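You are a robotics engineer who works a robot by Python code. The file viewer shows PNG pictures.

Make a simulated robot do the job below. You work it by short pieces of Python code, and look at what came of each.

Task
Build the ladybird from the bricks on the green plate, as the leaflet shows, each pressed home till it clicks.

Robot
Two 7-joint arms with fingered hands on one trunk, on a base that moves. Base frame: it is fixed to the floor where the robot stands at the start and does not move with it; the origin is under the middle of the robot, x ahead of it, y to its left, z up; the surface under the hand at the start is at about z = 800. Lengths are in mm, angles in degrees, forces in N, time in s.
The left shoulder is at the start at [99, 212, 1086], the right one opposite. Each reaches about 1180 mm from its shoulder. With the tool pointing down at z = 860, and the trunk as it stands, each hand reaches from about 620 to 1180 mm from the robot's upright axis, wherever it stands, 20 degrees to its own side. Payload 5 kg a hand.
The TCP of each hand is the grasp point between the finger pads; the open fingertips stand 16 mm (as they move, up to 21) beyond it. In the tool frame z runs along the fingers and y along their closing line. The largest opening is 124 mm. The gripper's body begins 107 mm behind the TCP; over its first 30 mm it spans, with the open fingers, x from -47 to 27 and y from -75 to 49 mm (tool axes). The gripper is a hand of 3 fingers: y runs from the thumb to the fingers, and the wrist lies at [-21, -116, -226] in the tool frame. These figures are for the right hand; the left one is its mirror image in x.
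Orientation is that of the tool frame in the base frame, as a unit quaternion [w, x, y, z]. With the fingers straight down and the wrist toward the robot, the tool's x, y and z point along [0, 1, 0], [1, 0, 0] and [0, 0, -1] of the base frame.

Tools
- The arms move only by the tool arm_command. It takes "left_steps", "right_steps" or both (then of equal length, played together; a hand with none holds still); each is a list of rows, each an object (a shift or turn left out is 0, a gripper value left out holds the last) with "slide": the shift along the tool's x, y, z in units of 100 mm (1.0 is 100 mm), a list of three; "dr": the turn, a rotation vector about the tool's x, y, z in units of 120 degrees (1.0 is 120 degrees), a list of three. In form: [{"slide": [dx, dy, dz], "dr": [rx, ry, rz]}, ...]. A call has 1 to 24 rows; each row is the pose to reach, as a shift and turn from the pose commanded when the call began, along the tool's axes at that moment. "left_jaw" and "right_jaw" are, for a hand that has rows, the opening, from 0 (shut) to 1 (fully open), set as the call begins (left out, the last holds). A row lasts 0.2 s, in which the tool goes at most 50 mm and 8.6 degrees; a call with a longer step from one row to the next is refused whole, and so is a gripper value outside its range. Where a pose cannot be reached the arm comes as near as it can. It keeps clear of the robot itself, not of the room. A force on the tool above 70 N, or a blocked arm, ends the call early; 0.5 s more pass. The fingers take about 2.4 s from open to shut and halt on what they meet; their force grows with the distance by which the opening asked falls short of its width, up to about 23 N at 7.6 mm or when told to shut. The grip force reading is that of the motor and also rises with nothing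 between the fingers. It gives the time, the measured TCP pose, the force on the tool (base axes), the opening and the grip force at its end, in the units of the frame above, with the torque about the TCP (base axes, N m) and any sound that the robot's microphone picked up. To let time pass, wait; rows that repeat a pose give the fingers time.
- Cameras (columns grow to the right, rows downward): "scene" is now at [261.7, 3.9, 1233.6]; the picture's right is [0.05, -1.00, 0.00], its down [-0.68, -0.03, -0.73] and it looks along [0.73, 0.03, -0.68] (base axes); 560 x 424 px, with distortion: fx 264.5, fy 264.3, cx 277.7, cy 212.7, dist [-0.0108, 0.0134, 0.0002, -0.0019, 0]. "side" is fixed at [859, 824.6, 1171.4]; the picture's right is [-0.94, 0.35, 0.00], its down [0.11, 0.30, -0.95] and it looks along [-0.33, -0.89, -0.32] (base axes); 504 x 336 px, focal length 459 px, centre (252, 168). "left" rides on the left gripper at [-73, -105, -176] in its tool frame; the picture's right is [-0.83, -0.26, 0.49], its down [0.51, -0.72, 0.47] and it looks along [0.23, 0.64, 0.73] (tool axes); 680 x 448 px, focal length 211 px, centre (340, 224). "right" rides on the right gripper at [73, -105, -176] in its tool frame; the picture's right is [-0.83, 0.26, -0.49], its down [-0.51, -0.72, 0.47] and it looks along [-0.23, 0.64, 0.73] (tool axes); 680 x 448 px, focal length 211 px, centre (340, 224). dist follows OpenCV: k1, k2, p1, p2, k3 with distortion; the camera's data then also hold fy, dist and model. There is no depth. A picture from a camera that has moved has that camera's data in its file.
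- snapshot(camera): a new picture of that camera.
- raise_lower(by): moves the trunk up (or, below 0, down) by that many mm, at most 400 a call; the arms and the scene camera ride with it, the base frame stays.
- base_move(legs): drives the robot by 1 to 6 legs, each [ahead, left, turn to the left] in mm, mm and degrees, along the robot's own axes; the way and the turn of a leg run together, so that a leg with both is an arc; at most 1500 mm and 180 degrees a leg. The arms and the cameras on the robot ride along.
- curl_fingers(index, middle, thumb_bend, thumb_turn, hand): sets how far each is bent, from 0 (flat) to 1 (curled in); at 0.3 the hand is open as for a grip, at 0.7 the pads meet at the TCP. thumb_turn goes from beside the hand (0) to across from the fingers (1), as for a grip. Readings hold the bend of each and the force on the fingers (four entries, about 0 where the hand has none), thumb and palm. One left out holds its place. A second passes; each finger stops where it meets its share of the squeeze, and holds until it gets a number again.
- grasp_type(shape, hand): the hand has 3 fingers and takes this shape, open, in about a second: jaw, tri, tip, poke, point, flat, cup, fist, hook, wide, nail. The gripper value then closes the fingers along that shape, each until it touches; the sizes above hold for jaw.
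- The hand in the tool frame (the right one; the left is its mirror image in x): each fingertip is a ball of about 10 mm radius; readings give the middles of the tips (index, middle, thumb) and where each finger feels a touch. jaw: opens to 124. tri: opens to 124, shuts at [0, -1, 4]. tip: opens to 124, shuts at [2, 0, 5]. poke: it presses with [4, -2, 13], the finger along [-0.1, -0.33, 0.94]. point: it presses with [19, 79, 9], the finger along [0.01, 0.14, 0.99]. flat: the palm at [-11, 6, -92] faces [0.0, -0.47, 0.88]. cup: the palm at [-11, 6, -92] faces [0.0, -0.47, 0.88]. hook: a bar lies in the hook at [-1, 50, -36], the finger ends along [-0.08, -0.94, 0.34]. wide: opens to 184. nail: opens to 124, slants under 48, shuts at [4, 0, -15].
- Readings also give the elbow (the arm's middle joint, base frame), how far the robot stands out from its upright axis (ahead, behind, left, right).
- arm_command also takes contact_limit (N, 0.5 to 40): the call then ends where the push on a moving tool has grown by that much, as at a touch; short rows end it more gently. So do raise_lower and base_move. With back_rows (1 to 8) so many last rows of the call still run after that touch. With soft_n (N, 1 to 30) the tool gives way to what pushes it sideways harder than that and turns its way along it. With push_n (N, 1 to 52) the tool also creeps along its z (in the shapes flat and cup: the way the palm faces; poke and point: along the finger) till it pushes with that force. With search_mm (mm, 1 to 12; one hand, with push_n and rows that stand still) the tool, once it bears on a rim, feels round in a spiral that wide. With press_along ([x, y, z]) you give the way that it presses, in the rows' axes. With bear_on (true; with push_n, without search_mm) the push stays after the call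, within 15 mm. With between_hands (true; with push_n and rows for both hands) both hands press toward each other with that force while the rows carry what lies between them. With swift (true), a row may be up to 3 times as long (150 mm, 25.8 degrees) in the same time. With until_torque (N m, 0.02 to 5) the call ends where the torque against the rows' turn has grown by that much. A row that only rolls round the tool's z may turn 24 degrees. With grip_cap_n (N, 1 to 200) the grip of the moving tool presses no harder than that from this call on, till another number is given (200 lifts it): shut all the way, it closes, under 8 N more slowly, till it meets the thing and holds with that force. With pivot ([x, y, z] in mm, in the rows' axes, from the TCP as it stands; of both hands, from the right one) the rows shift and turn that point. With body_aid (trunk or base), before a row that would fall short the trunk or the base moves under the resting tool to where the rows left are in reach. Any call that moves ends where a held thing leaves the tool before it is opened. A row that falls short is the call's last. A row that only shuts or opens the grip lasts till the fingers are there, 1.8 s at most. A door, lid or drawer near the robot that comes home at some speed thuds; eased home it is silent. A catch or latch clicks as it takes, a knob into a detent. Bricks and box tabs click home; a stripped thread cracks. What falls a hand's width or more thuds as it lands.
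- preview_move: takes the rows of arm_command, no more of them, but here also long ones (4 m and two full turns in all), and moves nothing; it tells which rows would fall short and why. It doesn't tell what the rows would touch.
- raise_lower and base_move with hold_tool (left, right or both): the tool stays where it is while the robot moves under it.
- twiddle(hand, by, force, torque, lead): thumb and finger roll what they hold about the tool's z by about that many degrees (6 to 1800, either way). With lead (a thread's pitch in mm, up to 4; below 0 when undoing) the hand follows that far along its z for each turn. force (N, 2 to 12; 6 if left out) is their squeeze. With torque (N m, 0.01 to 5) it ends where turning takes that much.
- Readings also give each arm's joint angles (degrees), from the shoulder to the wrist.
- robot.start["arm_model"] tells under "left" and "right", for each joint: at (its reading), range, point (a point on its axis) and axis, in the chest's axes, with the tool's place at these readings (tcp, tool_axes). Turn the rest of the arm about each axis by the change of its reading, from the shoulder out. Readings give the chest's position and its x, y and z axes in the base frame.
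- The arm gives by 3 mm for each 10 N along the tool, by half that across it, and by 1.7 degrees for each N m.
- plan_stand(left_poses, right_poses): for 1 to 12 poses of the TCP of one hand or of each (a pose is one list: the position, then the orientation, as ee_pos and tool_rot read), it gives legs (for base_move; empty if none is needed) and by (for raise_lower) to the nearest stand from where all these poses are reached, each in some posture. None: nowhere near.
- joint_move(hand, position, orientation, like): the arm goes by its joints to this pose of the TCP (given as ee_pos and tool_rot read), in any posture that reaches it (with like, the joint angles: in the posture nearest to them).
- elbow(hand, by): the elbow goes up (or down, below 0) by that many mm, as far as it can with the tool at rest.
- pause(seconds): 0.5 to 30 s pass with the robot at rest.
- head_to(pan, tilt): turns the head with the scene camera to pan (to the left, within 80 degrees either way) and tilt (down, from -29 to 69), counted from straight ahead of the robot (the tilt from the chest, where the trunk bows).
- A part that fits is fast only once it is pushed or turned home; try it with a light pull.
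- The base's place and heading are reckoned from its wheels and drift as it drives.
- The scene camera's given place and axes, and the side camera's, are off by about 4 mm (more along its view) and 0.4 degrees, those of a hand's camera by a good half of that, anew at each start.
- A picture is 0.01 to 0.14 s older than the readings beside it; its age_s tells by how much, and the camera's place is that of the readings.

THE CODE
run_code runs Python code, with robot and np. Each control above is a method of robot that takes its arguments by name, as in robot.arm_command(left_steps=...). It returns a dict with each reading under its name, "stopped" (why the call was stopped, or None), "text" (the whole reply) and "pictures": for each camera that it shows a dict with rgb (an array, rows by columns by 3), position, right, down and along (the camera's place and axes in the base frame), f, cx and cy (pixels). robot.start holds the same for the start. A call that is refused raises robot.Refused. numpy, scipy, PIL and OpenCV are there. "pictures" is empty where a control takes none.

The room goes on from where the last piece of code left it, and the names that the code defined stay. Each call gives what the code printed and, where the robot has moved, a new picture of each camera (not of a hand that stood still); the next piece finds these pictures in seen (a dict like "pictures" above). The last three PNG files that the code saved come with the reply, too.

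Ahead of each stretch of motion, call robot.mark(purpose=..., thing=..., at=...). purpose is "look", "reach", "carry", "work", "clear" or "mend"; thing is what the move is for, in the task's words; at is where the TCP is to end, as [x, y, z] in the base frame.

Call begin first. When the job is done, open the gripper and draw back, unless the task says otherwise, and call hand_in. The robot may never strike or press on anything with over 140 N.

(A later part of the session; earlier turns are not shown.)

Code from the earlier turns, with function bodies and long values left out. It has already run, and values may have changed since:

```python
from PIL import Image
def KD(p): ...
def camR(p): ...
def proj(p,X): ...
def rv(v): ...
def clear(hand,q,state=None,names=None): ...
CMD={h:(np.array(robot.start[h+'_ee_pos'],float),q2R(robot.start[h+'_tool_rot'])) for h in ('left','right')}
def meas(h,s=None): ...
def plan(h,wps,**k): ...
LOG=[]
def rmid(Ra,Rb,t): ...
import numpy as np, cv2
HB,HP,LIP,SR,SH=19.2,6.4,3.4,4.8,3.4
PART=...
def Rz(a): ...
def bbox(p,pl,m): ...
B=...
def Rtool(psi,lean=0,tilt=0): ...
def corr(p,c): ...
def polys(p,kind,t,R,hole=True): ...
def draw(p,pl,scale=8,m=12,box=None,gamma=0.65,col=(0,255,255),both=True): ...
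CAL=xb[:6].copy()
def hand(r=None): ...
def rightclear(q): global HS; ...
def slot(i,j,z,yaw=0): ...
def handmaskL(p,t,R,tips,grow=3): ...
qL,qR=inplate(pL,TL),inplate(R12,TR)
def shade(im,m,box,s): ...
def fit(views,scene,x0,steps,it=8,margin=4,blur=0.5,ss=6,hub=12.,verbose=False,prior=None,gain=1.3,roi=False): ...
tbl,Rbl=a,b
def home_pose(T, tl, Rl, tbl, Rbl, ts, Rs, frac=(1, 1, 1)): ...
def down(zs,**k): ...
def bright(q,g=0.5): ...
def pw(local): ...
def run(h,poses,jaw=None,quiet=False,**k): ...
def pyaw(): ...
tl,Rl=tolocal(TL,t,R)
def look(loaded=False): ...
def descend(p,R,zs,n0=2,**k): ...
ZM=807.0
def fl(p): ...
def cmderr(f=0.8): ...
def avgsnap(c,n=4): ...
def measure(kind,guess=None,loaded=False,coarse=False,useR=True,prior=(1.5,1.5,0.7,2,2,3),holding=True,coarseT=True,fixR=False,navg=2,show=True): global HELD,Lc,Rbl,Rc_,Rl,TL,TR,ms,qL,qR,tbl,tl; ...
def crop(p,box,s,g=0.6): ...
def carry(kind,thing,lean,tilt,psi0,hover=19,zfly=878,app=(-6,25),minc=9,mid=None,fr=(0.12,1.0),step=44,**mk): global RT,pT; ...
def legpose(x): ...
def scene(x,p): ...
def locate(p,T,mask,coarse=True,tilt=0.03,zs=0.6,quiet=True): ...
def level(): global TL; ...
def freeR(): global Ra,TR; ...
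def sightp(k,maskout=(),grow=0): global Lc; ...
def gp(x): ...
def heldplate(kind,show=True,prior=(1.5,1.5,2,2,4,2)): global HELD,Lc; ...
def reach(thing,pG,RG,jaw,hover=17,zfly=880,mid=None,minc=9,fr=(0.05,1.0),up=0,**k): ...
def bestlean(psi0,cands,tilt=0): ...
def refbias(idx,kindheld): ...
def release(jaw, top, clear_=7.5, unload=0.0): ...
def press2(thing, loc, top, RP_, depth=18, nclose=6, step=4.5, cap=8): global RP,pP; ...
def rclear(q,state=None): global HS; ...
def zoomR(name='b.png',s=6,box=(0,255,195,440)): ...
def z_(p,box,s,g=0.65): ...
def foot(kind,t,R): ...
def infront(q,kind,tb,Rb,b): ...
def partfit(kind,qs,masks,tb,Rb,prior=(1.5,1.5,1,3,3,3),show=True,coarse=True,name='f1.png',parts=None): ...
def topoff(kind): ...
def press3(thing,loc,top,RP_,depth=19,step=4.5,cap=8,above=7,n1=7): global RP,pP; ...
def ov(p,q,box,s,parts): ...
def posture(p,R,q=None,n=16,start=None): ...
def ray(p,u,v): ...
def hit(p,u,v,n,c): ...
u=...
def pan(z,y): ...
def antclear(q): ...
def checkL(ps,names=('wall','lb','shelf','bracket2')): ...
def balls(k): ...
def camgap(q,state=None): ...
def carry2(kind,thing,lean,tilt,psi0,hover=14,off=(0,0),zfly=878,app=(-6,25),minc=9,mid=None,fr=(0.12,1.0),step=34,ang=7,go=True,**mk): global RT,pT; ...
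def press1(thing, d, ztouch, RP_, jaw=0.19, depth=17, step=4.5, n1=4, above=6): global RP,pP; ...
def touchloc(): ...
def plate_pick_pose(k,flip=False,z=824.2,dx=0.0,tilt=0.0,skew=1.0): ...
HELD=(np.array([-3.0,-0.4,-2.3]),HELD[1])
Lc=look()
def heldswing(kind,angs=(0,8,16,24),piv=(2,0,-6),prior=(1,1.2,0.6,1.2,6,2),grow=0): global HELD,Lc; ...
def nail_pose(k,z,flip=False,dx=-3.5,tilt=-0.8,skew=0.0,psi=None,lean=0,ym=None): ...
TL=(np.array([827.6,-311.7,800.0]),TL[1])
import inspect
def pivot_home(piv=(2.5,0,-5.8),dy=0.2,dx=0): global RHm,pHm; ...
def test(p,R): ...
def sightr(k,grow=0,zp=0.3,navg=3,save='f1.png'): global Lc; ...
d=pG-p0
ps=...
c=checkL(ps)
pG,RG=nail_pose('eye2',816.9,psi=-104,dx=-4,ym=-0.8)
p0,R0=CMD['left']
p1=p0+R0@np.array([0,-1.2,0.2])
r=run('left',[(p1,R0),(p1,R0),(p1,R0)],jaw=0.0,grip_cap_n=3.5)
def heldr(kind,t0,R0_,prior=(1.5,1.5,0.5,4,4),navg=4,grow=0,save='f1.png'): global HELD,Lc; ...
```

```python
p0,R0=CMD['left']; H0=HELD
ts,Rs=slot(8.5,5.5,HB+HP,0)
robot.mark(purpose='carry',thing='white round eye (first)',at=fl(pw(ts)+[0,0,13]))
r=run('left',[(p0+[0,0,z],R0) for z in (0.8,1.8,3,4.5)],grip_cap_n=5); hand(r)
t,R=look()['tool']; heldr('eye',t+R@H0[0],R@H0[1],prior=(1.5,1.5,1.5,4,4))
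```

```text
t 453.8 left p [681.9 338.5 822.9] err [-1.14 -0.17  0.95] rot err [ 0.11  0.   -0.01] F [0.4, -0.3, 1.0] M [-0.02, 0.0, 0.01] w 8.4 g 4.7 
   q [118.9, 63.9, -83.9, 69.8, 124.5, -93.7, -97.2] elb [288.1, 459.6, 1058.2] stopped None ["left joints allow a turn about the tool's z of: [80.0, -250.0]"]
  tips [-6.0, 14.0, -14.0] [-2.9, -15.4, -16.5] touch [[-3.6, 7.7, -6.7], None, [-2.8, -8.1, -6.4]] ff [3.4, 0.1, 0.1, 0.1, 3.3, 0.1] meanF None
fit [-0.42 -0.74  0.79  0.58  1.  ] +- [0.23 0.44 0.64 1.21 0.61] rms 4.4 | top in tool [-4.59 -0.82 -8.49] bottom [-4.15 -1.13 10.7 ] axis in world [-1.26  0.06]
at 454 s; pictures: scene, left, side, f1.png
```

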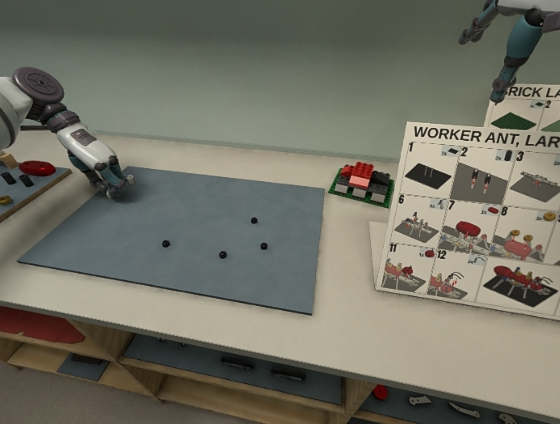

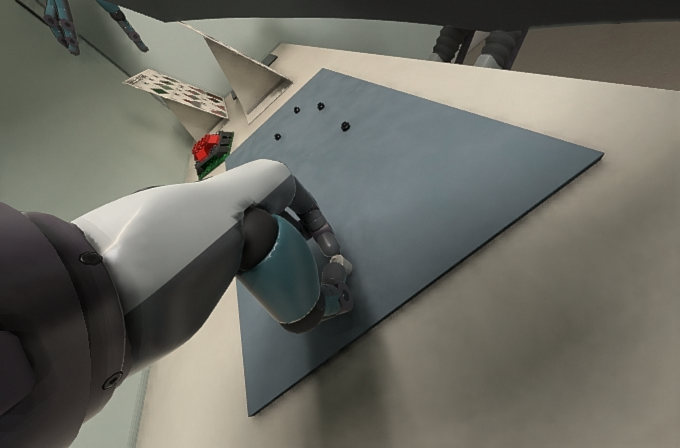

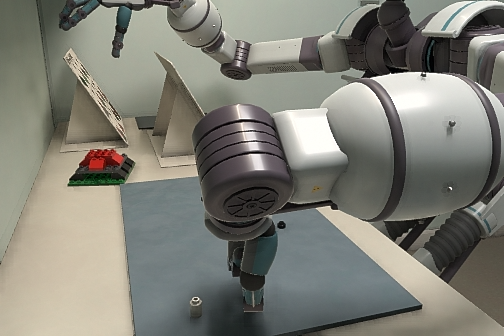

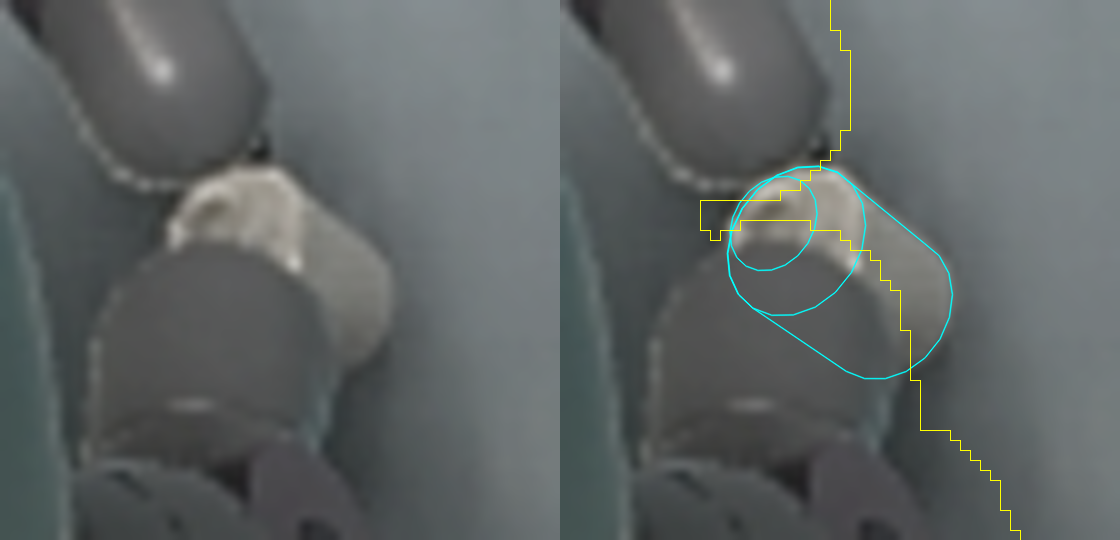

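```python
p0,R0=CMD['left']; H1=HELD
r=run('left',[(p0+[0,0,z],R0) for z in (4,10,15)]); hand(r)
t,R=look()['tool']; heldr('eye',t+R@H0[0],R@H0[1],prior=(1.5,1.5,1.5,4,4),navg=6)
s1=avgsnap('side',4); s2=avgsnap('scene',4)
def crop(p,P,w=14,s=14):
    u,v=proj(p,np.array([P]))[0]; box=(int(u-w),int(v-w),int(u+w),int(v+w)); return np.array(Image.fromarray(p['rgb'][box[1]:box[3],box[0]:box[2]]).resize((2*w*s,2*w*s),Image.BICUBIC))
Image.fromarray(np.hstack([crop(s1,t+[0,0,3],20,12),crop(s2,t+[0,0,3],20,12)])).save('a.png')
```

```text
t 454.7 left p [683.1 337.6 835.4] err [ 0.06 -1.07 -1.55] rot err [ 0.09 -0.11 -0.01] F [0.3, -0.3, 0.2] M [-0.01, -0.01, 0.0] w 8.4 g 4.9 
   q [119.6, 64.0, -83.1, 70.0, 124.4, -94.7, -96.3] elb [289.9, 459.5, 1062.2] stopped None ["left joints allow a turn about the tool's z of: [80.0, -250.0]"]
  tips [-6.0, 14.0, -14.0] [-2.9, -15.4, -16.5] touch [[-4.4, 6.9, -7.0], None, [-3.0, -8.3, -7.3]] ff [3.4, 0.0, 0.0, 0.0, 3.4, 0.1] meanF None
fit [ 0.01 -0.36  1.2   0.87 -0.51] +- [0.26 0.51 0.72 1.19 0.63] rms 5.2 | top in tool [-4.16 -0.44 -8.08] bottom [-4.22 -0.84 11.11] axis in world [ 0.07 -0.51]
at 455 s; pictures: scene, left, side, f1.png, a.png
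```

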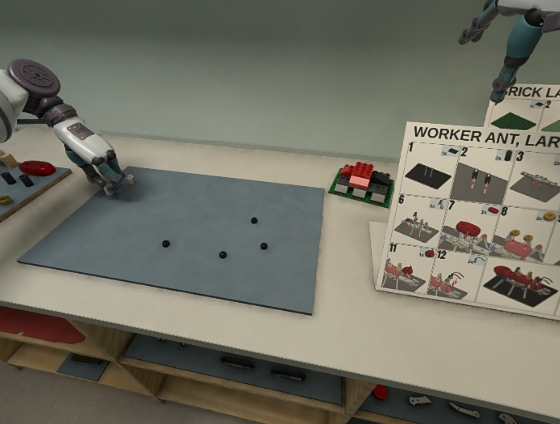

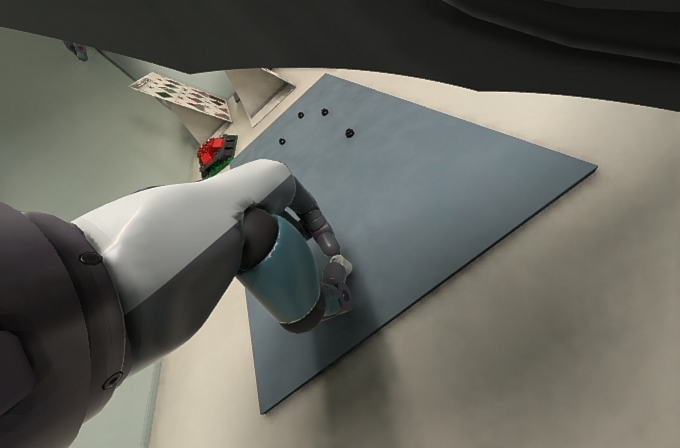

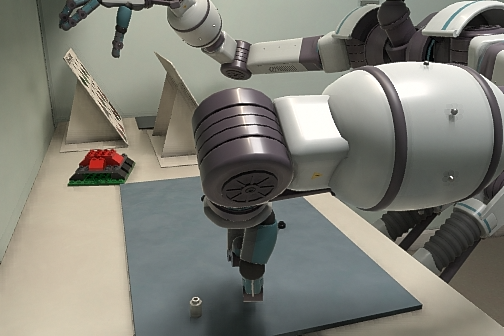

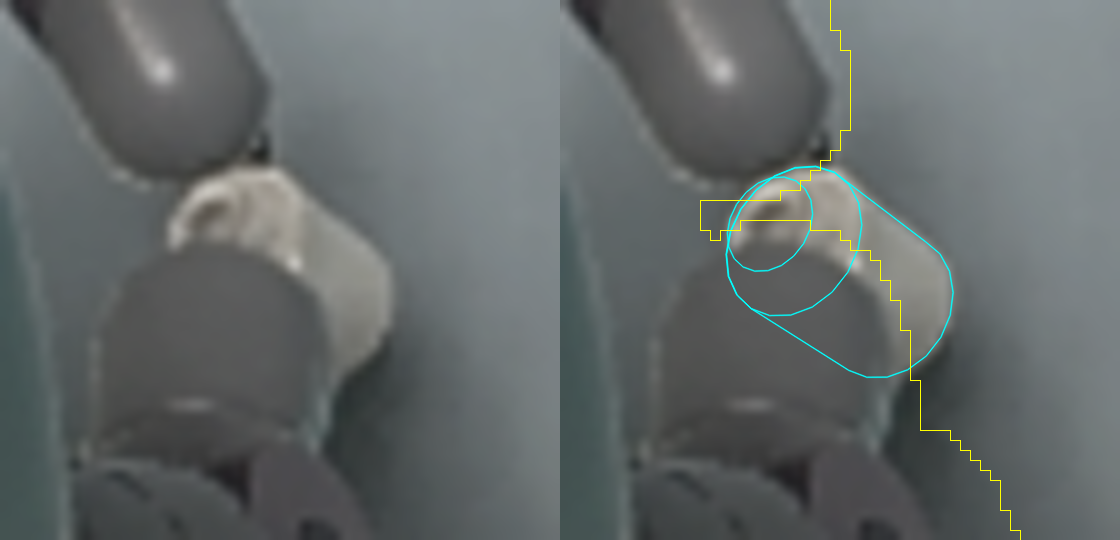

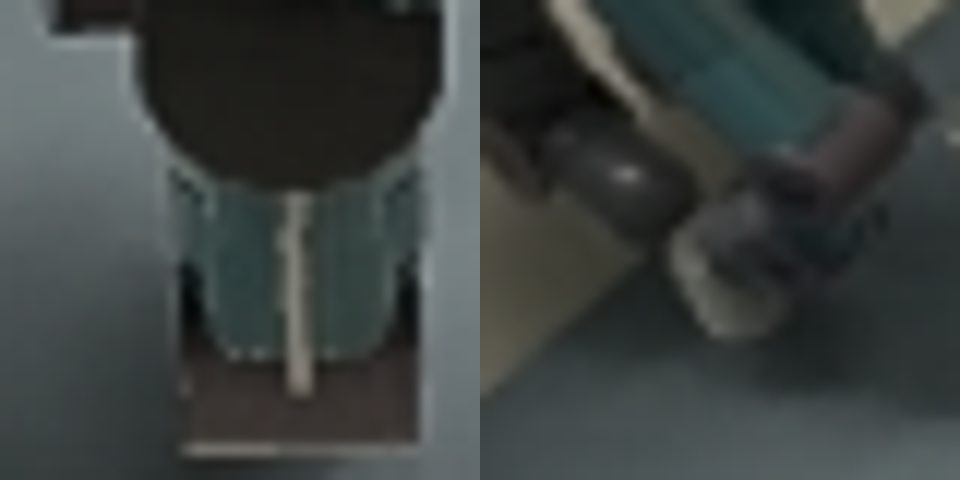

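```python
r442=[r_ for r_ in LOG if abs(r_['t']-442.5)<0.11][0]
print(r442['pictures'].keys()); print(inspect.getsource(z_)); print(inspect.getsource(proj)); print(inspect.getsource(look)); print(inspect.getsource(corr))
pLs=r442['pictures']['left']
u=proj(qR,np.array([tl]))[0]; print(u, tl)
def gridcrop(p,box,s,g=0.6):
    a=(255*(p['rgb'][box[1]:box[3],box[0]:box[2]]/255.)**g).astype('u1'); im=Image.fromarray(a).resize(((box[2]-box[0])*s,(box[3]-box[1])*s),Image.BICUBIC); d=ImageDraw.Draw(im)
    for x in range((box[0]//10+1)*10,box[2],10): d.line([((x-box[0]+.5)*s,0),((x-box[0]+.5)*s,6)],fill='yellow'); d.text(((x-box[0])*s-5,8),str(x),fill='yellow')
    for y in range((box[1]//10+1)*10,box[3],10): d.line([(0,(y-box[1]+.5)*s),(6,(y-box[1]+.5)*s)],fill='yellow'); d.text((8,(y-box[1])*s),str(y),fill='yellow')
    return im
from PIL import ImageDraw
gridcrop(Rc_,(int(u[0])-45,int(u[1])-55,int(u[0])+75,int(u[1])+55),8).save('a.png')
gridcrop(pLs,(280,215,380,345),7).save('b.png')
```

```text
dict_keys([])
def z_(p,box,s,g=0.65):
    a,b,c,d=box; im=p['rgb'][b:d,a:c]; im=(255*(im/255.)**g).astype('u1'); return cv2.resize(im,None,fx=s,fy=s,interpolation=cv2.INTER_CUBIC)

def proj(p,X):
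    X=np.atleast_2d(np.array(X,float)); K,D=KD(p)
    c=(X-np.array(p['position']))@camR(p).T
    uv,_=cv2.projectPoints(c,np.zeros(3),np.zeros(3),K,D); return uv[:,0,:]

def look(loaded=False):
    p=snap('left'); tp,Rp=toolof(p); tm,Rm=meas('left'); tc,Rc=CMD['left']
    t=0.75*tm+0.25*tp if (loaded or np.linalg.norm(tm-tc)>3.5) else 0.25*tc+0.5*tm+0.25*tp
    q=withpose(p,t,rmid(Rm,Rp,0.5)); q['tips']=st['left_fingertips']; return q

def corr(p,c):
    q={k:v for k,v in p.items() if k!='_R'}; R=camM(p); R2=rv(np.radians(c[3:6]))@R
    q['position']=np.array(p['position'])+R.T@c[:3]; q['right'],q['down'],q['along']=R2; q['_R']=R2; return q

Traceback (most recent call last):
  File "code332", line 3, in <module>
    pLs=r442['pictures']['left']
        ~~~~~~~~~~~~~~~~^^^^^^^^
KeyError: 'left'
at 455 s; pictures: none, as the robot has not moved
```

```python
from PIL import ImageDraw
u=proj(qR,np.array([tl]))[0]; print(u, tl)
def gridcrop(p,box,s,g=0.6):
    a=(255*(p['rgb'][box[1]:box[3],box[0]:box[2]]/255.)**g).astype('u1'); im=Image.fromarray(a).resize(((box[2]-box[0])*s,(box[3]-box[1])*s),Image.BICUBIC); d=ImageDraw.Draw(im)
    for x in range((box[0]//10+1)*10,box[2],10): d.line([((x-box[0]+.5)*s,0),((x-box[0]+.5)*s,6)],fill='yellow'); d.text(((x-box[0])*s-5,8),str(x),fill='yellow')
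    for y in range((box[1]//10+1)*10,box[3],10): d.line([(0,(y-box[1]+.5)*s),(6,(y-box[1]+.5)*s)],fill='yellow'); d.text((8,(y-box[1])*s),str(y),fill='yellow')
    return im
gridcrop(Rc_,(int(u[0])-45,int(u[1])-55,int(u[0])+75,int(u[1])+55),8).save('a.png')
gridcrop(Lc,(280,215,380,345),7).save('b.png')
im1=gridcrop(s1,(225,250,285,315),10); im2=gridcrop(s2,(80,145,145,210),10)
Image.fromarray(np.hstack([np.array(im1),np.array(im2)])).save('c.png')
```

```text
[137.44 289.11] [-7.13 19.99 68.26]
at 455 s; pictures: a.png, b.png, c.png
```

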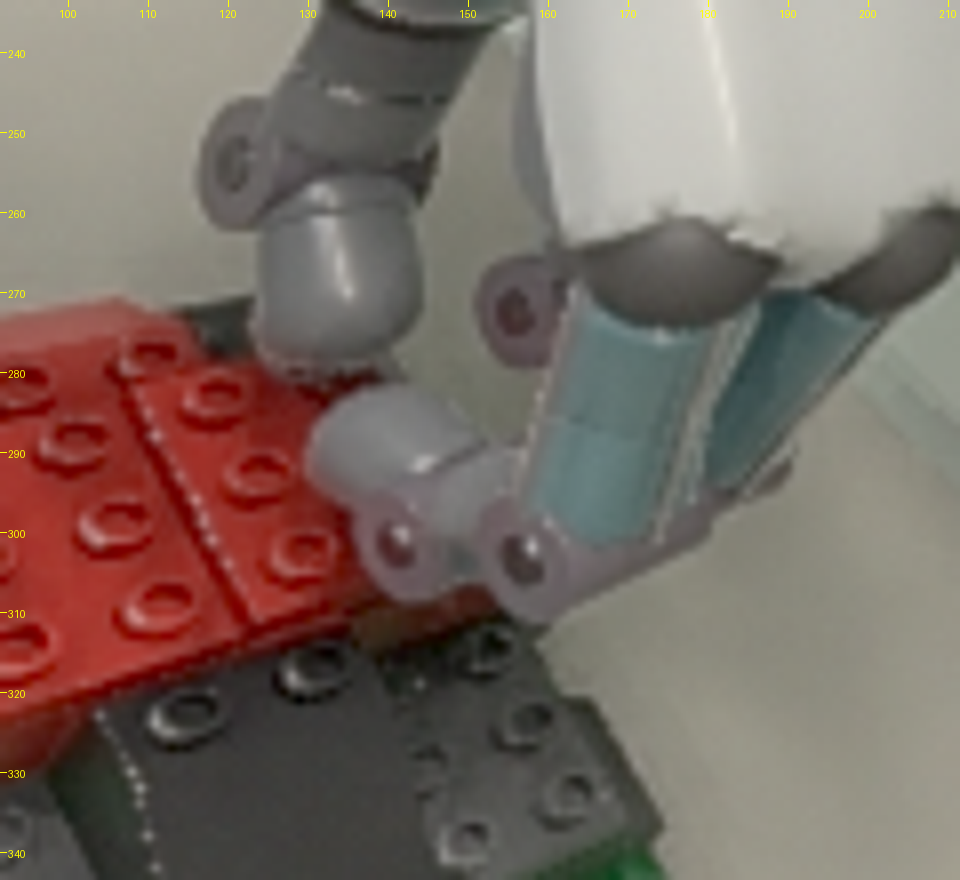

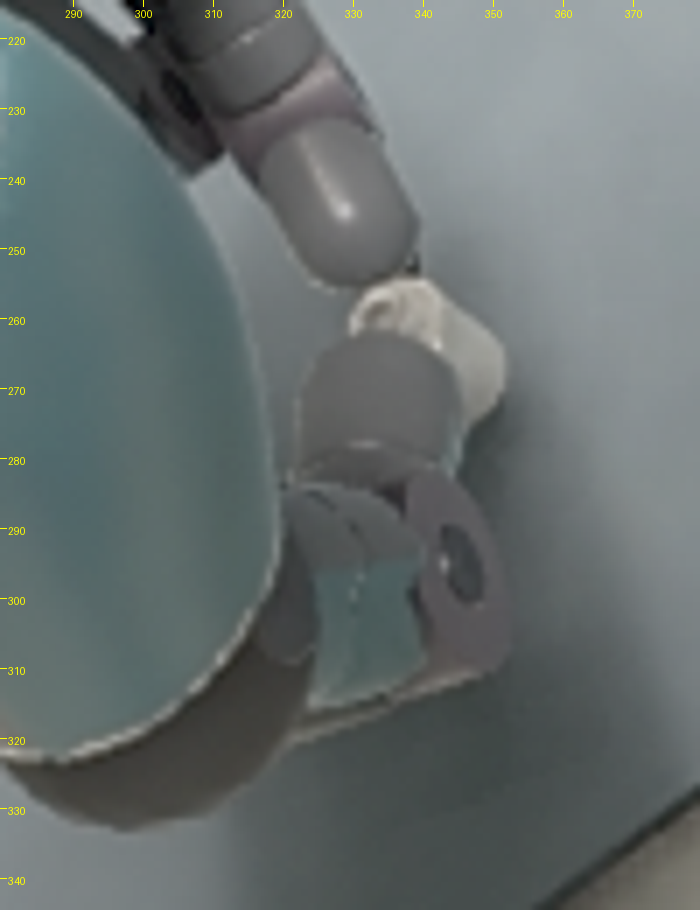

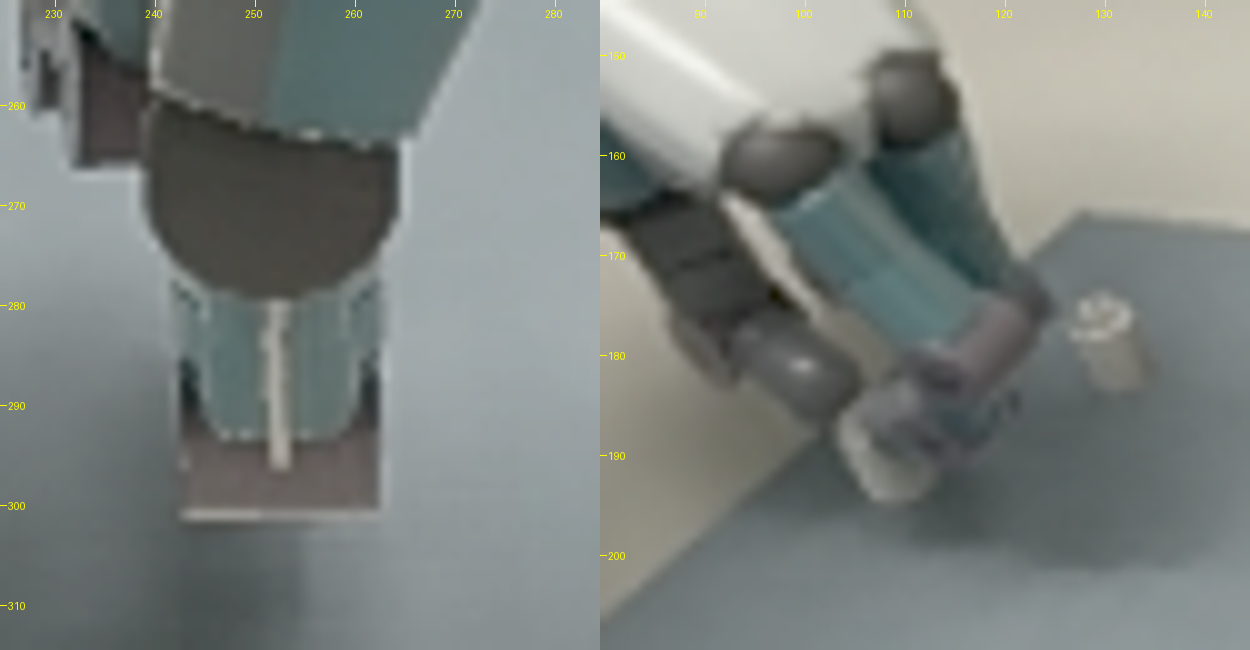

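```python
def rayof(p,u,v):
    K,D=KD(p); n=cv2.undistortPoints(np.array([[[u,v]]],float),K,D)[0,0]; d=camR(p).T@np.r_[n,1]; return np.array(p['position']),d/np.linalg.norm(d)
t,R=Lc['tool']; pL=corr(Lc,CAL)
def intool(p,u,v,t,R):
    o,d=rayof(p,u,v); return R.T@(o-t),R.T@d
for nm,(p_,uv,tt,RR) in {'L disc':(pL,(345.3,295),t,R),'R thumb disc':(qR,(121,253.5),tl,Rl),'R idx disc1':(qR,(140.5,301.5),tl,Rl),'R idx disc2':(qR,(157,302.5),tl,Rl),'scene thumb disc':(s2,(89,178),t,R)}.items():
    o,d=intool(p_,*uv,tt,RR)
    print(nm,[ (o+d*(x-o[0])/d[0]).round(1) for x in (-12,-14,-16)],d)
o,d=intool(s1,252.5,301.5,t,R); print('side low edge',[(o+d*(y-o[1])/d[1]).round(1) for y in (-35,-40,-45,-50)],d)
o,d=intool(s1,242.5,301.5,t,R); print(o+d*(-45-o[1])/d[1]); o,d=intool(s1,262.5,301.5,t,R); print(o+d*(-45-o[1])/d[1])
print('eye1 in side',proj(s1,np.array([[B['eye1'][1],B['eye1'][2],ZM+10]])))
gridcrop(s1,(180,285,215,325),10).save('a.png')
```

```text
L disc [array([-12. , -43.3, -28.6]), array([-14. , -45.4, -33.3]), array([-16. , -47.4, -38.1])] [0.36 0.37 0.86]
R thumb disc [array([-12. , -44.6, -25.8]), array([-14. , -42.2, -28.9]), array([-16. , -39.9, -31.9])] [ 0.46 -0.54  0.71]
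R idx disc1 [array([-12. ,  25.9, -12.6]), array([-14. ,  27.5, -15.8]), array([-16. ,  29.1, -19. ])] [ 0.49 -0.39  0.78]
R idx disc2 [array([-12. ,  45.1, -35.5]), array([-14. ,  46.5, -38.5]), array([-16. ,  47.9, -41.5])] [ 0.52 -0.36  0.77]
scene thumb disc [array([-12. , -32.4, -30.7]), array([-14. , -28.5, -32.9]), array([-16. , -24.7, -35.1])] [ 0.41 -0.79  0.45]
side low edge [array([ -0.9, -35. ,  -1.9]), array([ -0.3, -40. ,  -5.4]), array([  0.3, -45. ,  -9. ]), array([  0.9, -50. , -12.6])] [-0.09  0.81  0.58]
[ 12.36 -45.    -9.96]
[-11.84 -45.    -8.07]
eye1 in side [[196.25 305.27]]
at 455 s; pictures: a.png
```

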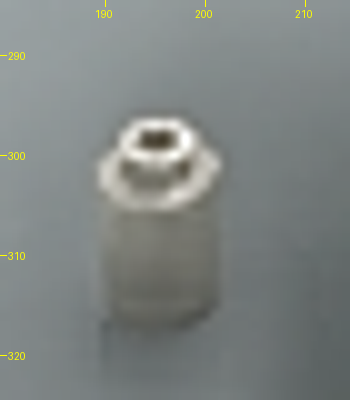

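```python
qcur=np.array([125.5,1.0,-85.5,35.2,122.5,-82.1,-73.1]); start0=(np.array([848.7,-309.9,870.4]),Rtool(-106,-2,-0.8))
def test(p,R):
    q,e=posture(p,R,q=qcur.copy(),start=start0); c=clear('left',q,None,('wall','lb','shelf','bracket2')); c['ant']=antclear(q)
    return f"q {q.round(0)} err {e:.1f} "+' '.join(f'{k}:{v[0]}' for k,v in c.items())+f' R:{rightclear(q):.0f}'
for nm,(i,j),hs in [('far',(8.5,5.5),[(45,0),(52,0),(60,0),(52,-6),(60,-6),(60,-12),(70,-12),(70,-16)]),('near',(8.5,2.5),[(30,0),(35,0),(38,0),(35,-2)])]:
    t_,_=slot(i,j,HB+HP+11)
    for h,l in hs:
        R_=Rtool(pyaw()+h,l,-0.8); print(nm,h,l,test(pw(t_)+R_@[4,0,0],R_))
ts,Rs=slot(8.5,2.5,HB+HP,35)
r=carry2('eye','white round eye (first)',0,-0.8,pyaw()+35,hover=19,off=(0,-2),app=(-8,22),zfly=888,fr=(0.1,1.0),step=39,go=False)
```

```text
far 45 0 q [ 131.    9. -101.   66.  104.  -45.   -8.] err 0.0 lb:117 wall:96 shelf:180 bracket2:201 ant:49 R:132
far 52 0 q [ 133.    9. -105.   68.   99.  -42.    4.] err 0.0 lb:120 wall:93 shelf:162 bracket2:210 ant:43 R:131
far 60 0 q [ 136.    9. -110.   71.   94.  -40.   19.] err 0.0 lb:123 wall:91 shelf:141 bracket2:219 ant:39 R:120
far 52 -6 q [ 131.   10. -102.   65.  106.  -44.   -1.] err 0.0 lb:124 wall:89 shelf:181 bracket2:198 ant:54 R:141
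far 60 -6 q [ 134.   10. -107.   69.  100.  -41.   14.] err 0.0 lb:128 wall:86 shelf:160 bracket2:204 ant:48 R:128
far 60 -12 q [ 131.   11. -103.   66.  106.  -42.    9.] err 0.0 lb:130 wall:81 shelf:180 bracket2:189 ant:60 R:138
far 70 -12 q [ 135.   11. -110.   71.   99.  -37.   28.] err 0.0 lb:137 wall:81 shelf:149 bracket2:196 ant:52 R:122
far 70 -16 q [ 134.   12. -108.   70.  103.  -37.   25.] err 0.0 lb:139 wall:78 shelf:162 bracket2:184 ant:59 R:132
near 30 0 q [128.  13. -96.  71. 109. -50. -24.] err 0.0 lb:124 wall:140 shelf:200 bracket2:186 ant:33 R:132
near 35 0 q [130.  13. -98.  73. 106. -47. -17.] err 0.0 lb:126 wall:143 shelf:189 bracket2:191 ant:23 R:132
near 38 0 q [ 131.   14. -100.   74.  104.  -45.  -12.] err 0.0 lb:127 wall:145 shelf:182 bracket2:197 ant:18 R:132
near 35 -2 q [129.  13. -98.  72. 108. -48. -18.] err 0.0 lb:126 wall:139 shelf:194 bracket2:185 ant:28 R:134
target [ 792.72 -357.94  843.03] [-0.4   0.22  0.  ]
22 rows {'lb': (126, 5), 'wall': (145, 8), 'shelf': (185, 14), 'bracket2': (169, 10), 'ant': (14, 9)} right arm 123 elbow z 1065 q [128.  14. -93.  73. 101. -51. -15.] q6max 95 ikerr 0.1
NOT RUN
at 455 s; pictures: none, as the robot has not moved
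```

```python
ts,Rs=slot(8.5,2.5,HB+HP,34)
r=carry2('eye','white round eye (first)',0,-0.8,pyaw()+34,hover=19,off=(0,-1.5),app=(-4,22),zfly=888,fr=(0.1,0.95),step=39,navg=3,coarse=True,prior=(1.5,1.5,1,3,3,0.1))
```

```text
target [ 792.73 -358.01  843.03] [-0.4   0.23  0.  ]
22 rows {'lb': (126, 5), 'wall': (144, 8), 'shelf': (187, 14), 'bracket2': (161, 10), 'ant': (17, 9)} right arm 123 elbow z 1065 q [128.  14. -93.  73. 103. -52. -17.] q6max 95 ikerr 0.3
t 459.5 left p [ 792.5 -358.5  861.2] err [ 1.21 -0.91 -0.83] rot err [ 0.   -0.11  0.07] F [-0.2, 0.3, -0.2] M [0.0, 0.0, 0.01] w 8.0 g 4.6 
   q [127.5, 13.9, -92.9, 72.9, 102.3, -51.3, -17.0] elb [516.8, 123.5, 1095.4] stopped None ["left joints allow a turn about the tool's z of: [70.0, -130.0]"]
  tips [-5.5, 13.8, -13.7] [-3.3, -15.0, -17.5] touch [[-4.2, 6.9, -7.0], None, [-4.1, -7.5, -5.1]] ff [4.3, 0.1, 0.0, 0.0, 4.2, 0.0] meanF None
   plate [ 827.71 -311.65  799.59] yaw -106.27 tilt [0.27 0.2 ] rms 5.9
   right: plate slid [-0.7   0.94  0.12] rms 5.6
part offset [ 0.12 -2.36 18.46] rot [-1.68  2.03 -0.1 ] +- [0.1  0.13 0.16 0.37 0.48 0.1 ] rms 6.5 | tcp [-0.97  2.42 29.29]
  top offset [ 0.8  -1.8  18.44]
at 459 s; pictures: scene, left, side, f1.png
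```

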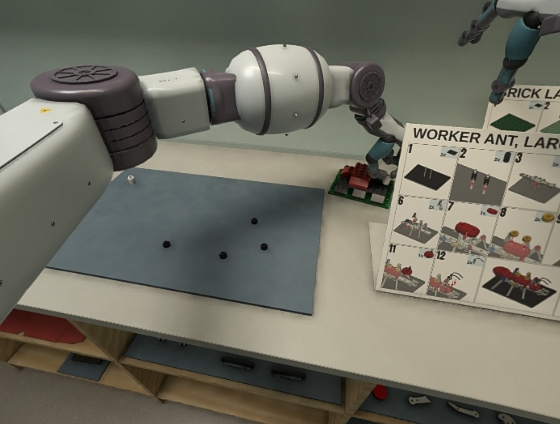

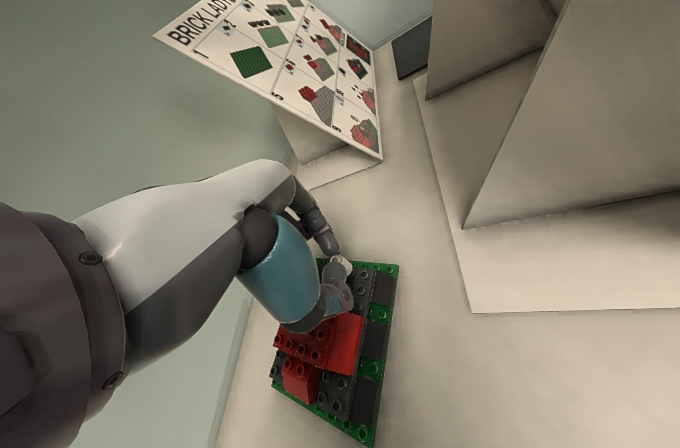

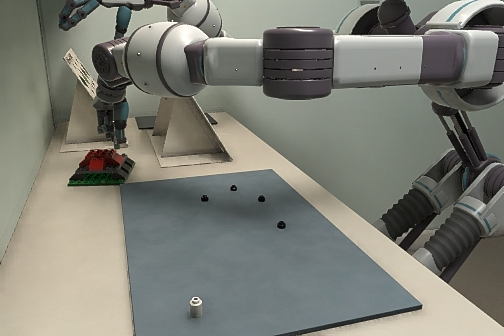

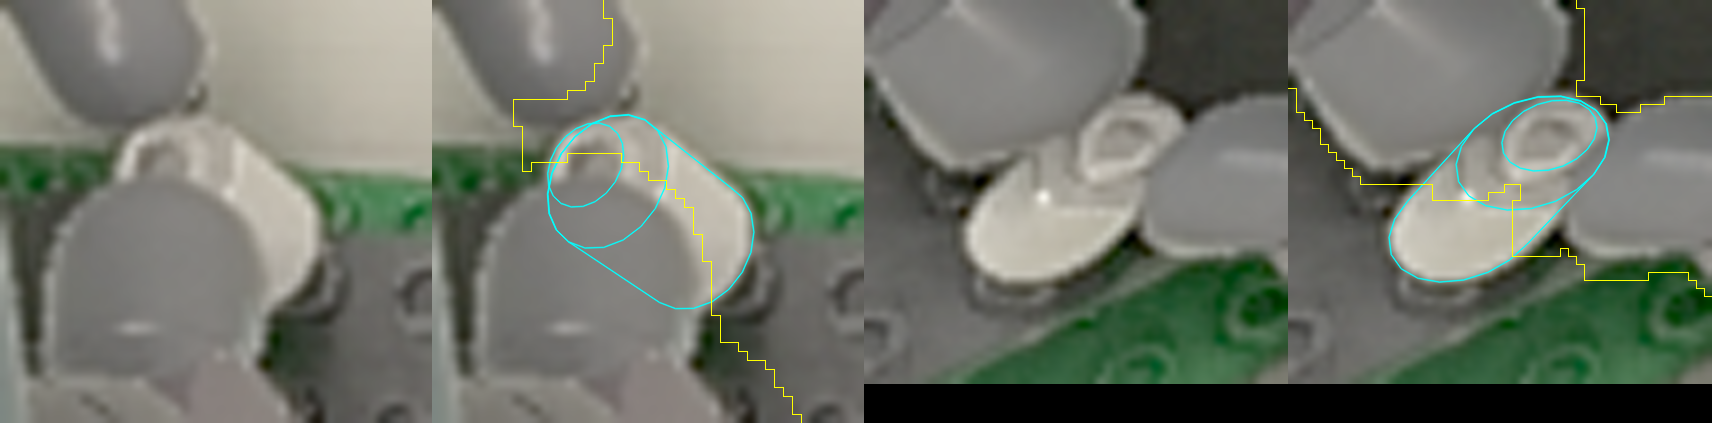

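```python
pHm,RHm=home_pose(TL,tl,Rl,tbl,Rbl,ts+[0,-0.6,0],Rs,frac=(0.45,0.45,0))
r=down([16,12,8.5,7])
measure('eye',navg=4,prior=(1.5,1.5,1,3,3,0.1)); topoff('eye')
```

```text
t 460.8 left p [ 795.1 -359.1  850. ] err [ 2.17 -1.34 -0.61] rot err [-0.1  -0.17  0.07] F [0.7, 0.9, -1.0] M [-0.01, -0.02, 0.02] w 8.0 g 4.9 
   q [126.9, 14.1, -93.6, 73.0, 102.6, -49.1, -17.7] elb [516.1, 124.1, 1092.7] stopped None ["left joints allow a turn about the tool's z of: [70.0, -130.0]"]
  tips [-5.5, 13.8, -13.7] [-3.3, -15.0, -17.5] touch [[-4.3, 6.7, -6.1], None, [-3.6, -8.1, -6.8]] ff [4.4, 0.1, 0.0, 0.0, 4.2, 0.0] meanF None
  above home [ 2.17 -1.34  6.39]
   plate [ 828.25 -310.75  799.47] yaw -106.23 tilt [0.26 0.19] rms 6.0
   right: plate slid [0.01 0.06 0.02] rms 5.6
part offset [ 0.87 -0.01  7.15] rot [ 1.19  3.24 -0.08] +- [0.1  0.17 0.2  0.46 0.54 0.1 ] rms 6.4 | tcp [-0.09  4.59 17.97]
  top offset [ 1.96 -0.41  7.12]
at 461 s; pictures: scene, left, side, f1.png
```

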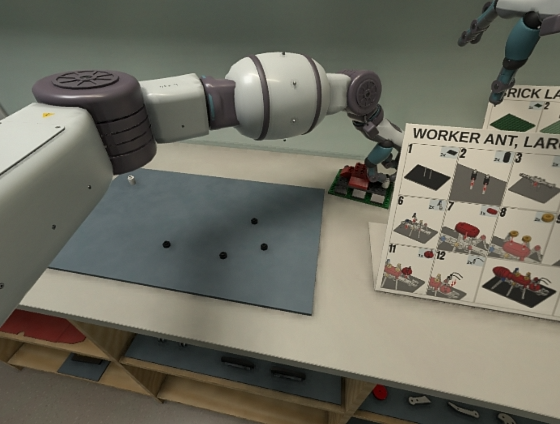

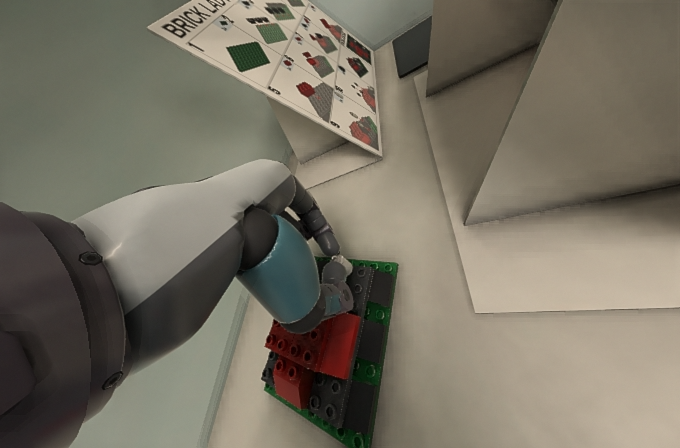

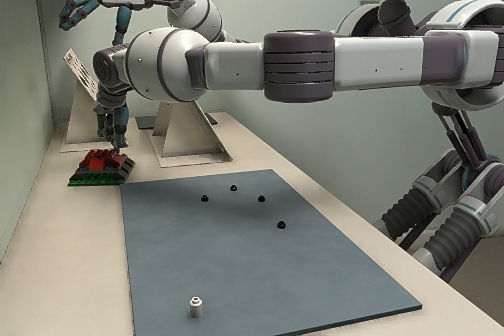

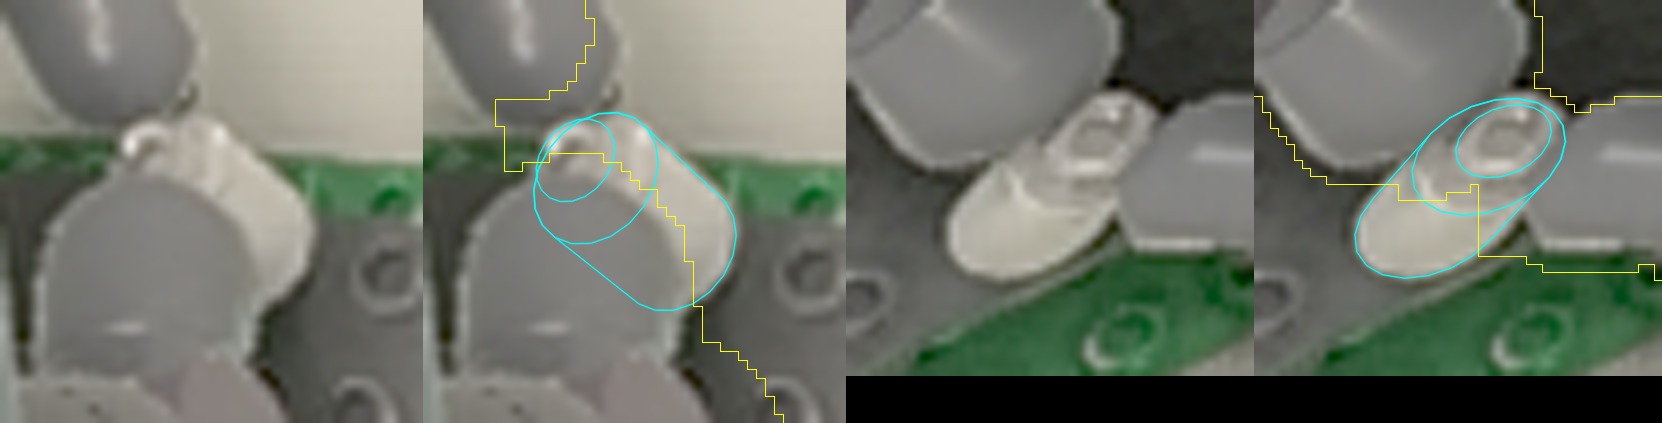

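```python
pHm,RHm=home_pose(TL,tl,Rl,tbl,Rbl,ts+[0,-0.1,0],Rs,frac=(0,0,0))
r=down([6.2,5.3])
measure('eye',navg=4,prior=(1.5,1.5,1,2,2,0.1)); topoff('eye'); touchloc()
```

```text
t 461.5 left p [ 793.7 -358.2  848.7] err [ 0.62 -1.31 -0.06] rot err [-0.1  -0.17  0.07] F [0.2, -0.1, 0.8] M [0.0, 0.02, 0.01] w 8.0 g 4.9 
   q [126.8, 14.2, -93.6, 73.2, 102.5, -49.0, -17.7] elb [519.3, 123.6, 1094.1] stopped None ["left joints allow a turn about the tool's z of: [70.0, -130.0]"]
  tips [-5.5, 13.8, -13.7] [-3.3, -15.0, -17.5] touch [[-4.1, 6.3, -6.4], None, [-3.6, -7.5, -5.7]] ff [4.5, 0.1, 0.0, 0.1, 4.2, 0.1] meanF None
  above home [ 0.62 -1.31  5.24]
   plate [ 827.67 -310.81  799.71] yaw -106.22 tilt [0.26 0.22] rms 6.0
   right: plate slid [-0.04 -0.08 -0.01] rms 5.4
part offset [ 0.2  -0.46  6.33] rot [ 1.26  1.26 -0.07] +- [0.08 0.13 0.18 0.36 0.48 0.1 ] rms 6.0 | tcp [-1.1   4.28 16.59]
  top offset [ 0.62 -0.88  6.32]
   index touches at [ 6.3  4.2 23.2]
   thumb touches at [-5.5 -3.  22. ]
at 462 s; pictures: scene, side, f1.png
```

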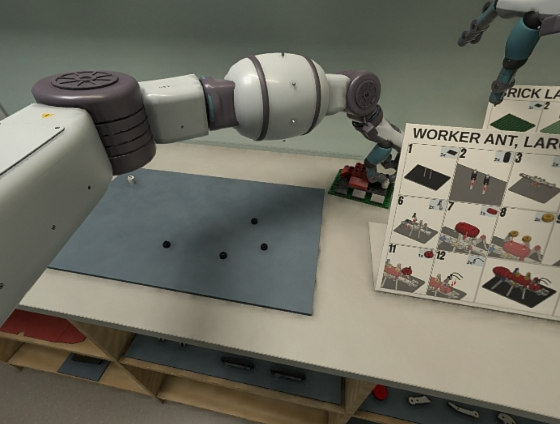

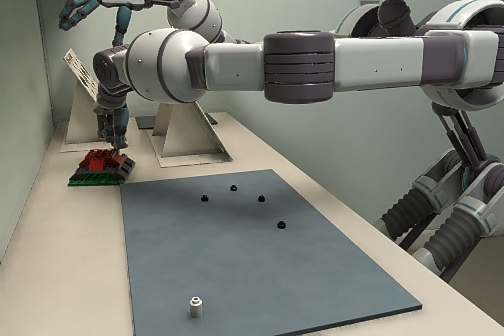

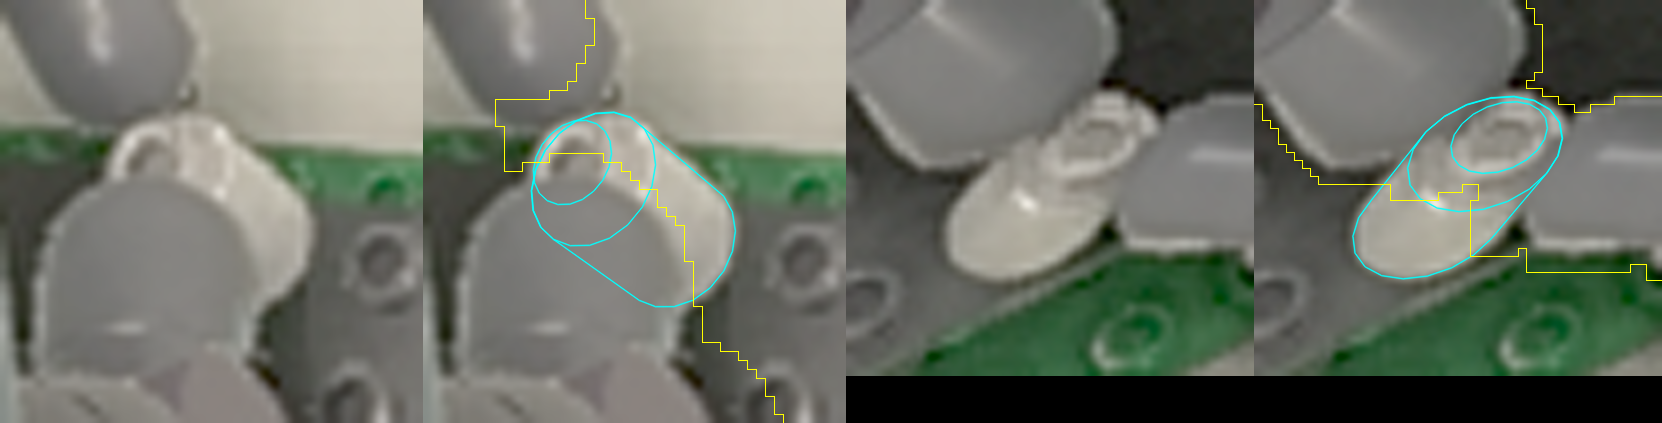

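```python
pHm,RHm=home_pose(TL,tl,Rl,tbl,Rbl,ts+[0,-0.1,0],Rs,frac=(0,0,0))
r=down([5.4,4.4,3.4,2.6])
measure('eye',navg=4,prior=(1.5,1.5,1,2,2,0.1)); topoff('eye'); touchloc()
```

```text
t 462.5 left p [ 794.  -358.1  845.6] err [ 0.52 -1.3   0.57] rot err [-0.23 -0.08 -0.04] F [-0.1, 0.3, 2.7] M [-0.02, 0.01, 0.02] w 8.4 g 4.8 
   q [126.5, 14.2, -93.6, 73.1, 102.4, -48.9, -17.7] elb [518.6, 126.1, 1093.7] stopped None ["left joints allow a turn about the tool's z of: [70.0, -130.0]"]
  tips [-5.5, 13.8, -13.7] [-3.3, -15.0, -17.5] touch [[-3.9, 8.6, -6.6], None, [-4.1, -7.8, -6.8]] ff [5.7, 0.0, 0.0, 0.1, 4.7, 0.0] meanF None
  above home [ 0.52 -1.3   3.17]
   plate [ 828.04 -310.93  798.97] yaw -106.36 tilt [0.33 0.22] rms 6.0
   right: plate slid [-0.01 -0.05 -0.01] rms 5.4
part offset [ 0.47 -0.62  4.02] rot [ 1.27  1.35 -0.04] +- [0.08 0.18 0.23 0.46 0.51 0.1 ] rms 6.0 | tcp [-0.79  4.11 14.01]
  top offset [ 0.92 -1.05  4.01]
   index touches at [ 8.4  5.5 20.9]
   thumb touches at [-5.1 -3.8 20.5]
at 463 s; pictures: scene, side, f1.png
```

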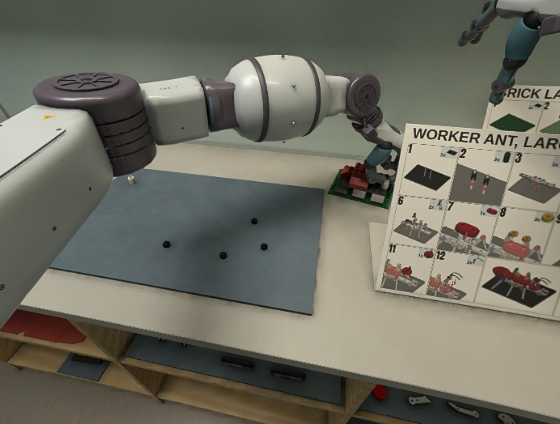

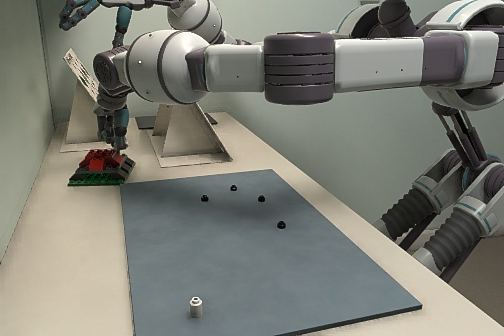

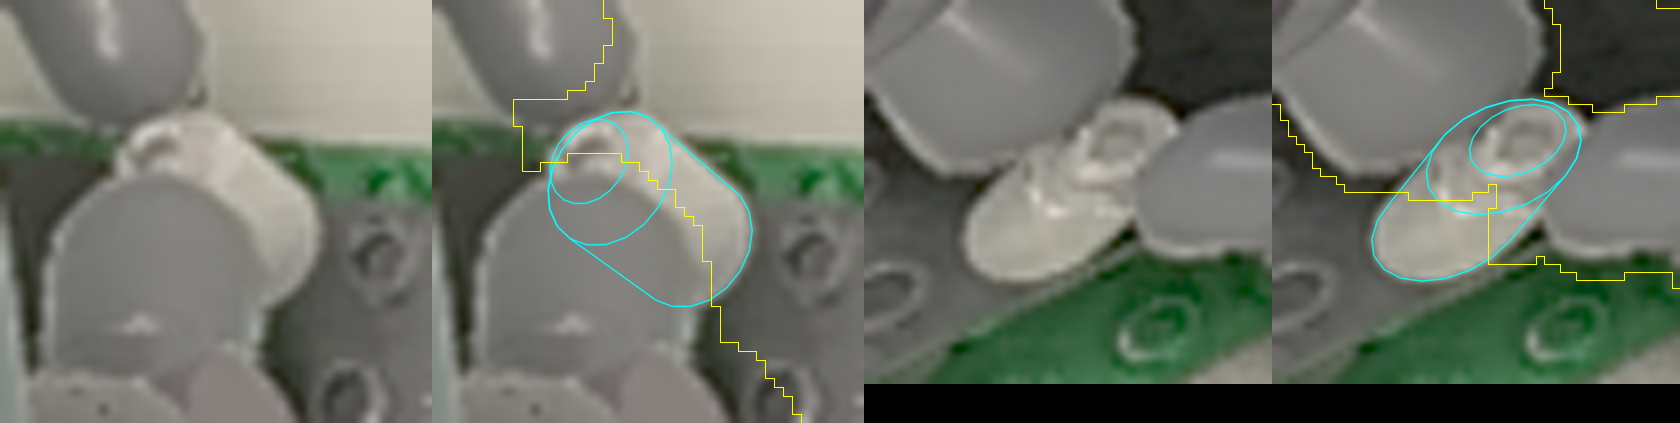

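```python
p0,R0=CMD['left']; d=Rz(pyaw())@np.array([-0.4,0.5,0])
robot.mark(purpose='work',thing='white round eye (first)',at=fl(meas('left')[0]-[0,0,4]))
r=run('left',[(p0+d*min(1,(i+1)/2)-[0,0,z],R0) for i,z in enumerate((0.3,1.5,3.5,6,8.5,10))],grip_cap_n=14); hand(r)
measure('eye',navg=4,prior=(1.5,1.5,2,2,2,0.1),loaded=True,coarse=True); topoff('eye'); touchloc()
```

```text
t 463.8 left p [ 794.2 -358.6  841.2] err [ 0.13 -2.04  6.17] rot err [-0.44 -0.23 -0.15] F [-1.5, -0.3, 13.7] M [-0.01, 0.06, -0.01] w 9.3 g 14.2 
   q [126.0, 14.2, -93.4, 72.8, 102.1, -48.7, -18.0] elb [517.9, 127.3, 1086.5] stopped None ["left joints allow a turn about the tool's z of: [70.0, -140.0]", 'heard: click']
  tips [-6.7, 13.9, -14.6] [-2.5, -15.7, -17.6] touch [[-4.8, 7.7, -6.3], None, [-3.8, -8.7, -7.1]] ff [16.3, 0.1, 0.0, 0.0, 16.6, 0.0] meanF None
   plate [ 827.82 -311.82  798.67] yaw -106.38 tilt [0.3  0.27] rms 6.0
   right: plate slid [-0.26  0.34 -0.05] rms 5.4
part offset [ 0.48 -0.64  1.11] rot [ 1.86 -1.87 -0.01] +- [0.09 0.15 0.21 0.4  0.53 0.1 ] rms 6.2 | tcp [-1.37  4.46 10.37]
  top offset [-0.15 -1.27  1.09]
   index touches at [ 7.5  4.6 16.9]
   thumb touches at [-6.7 -3.8 17.1]
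at 464 s; pictures: scene, left, side, f1.png
```

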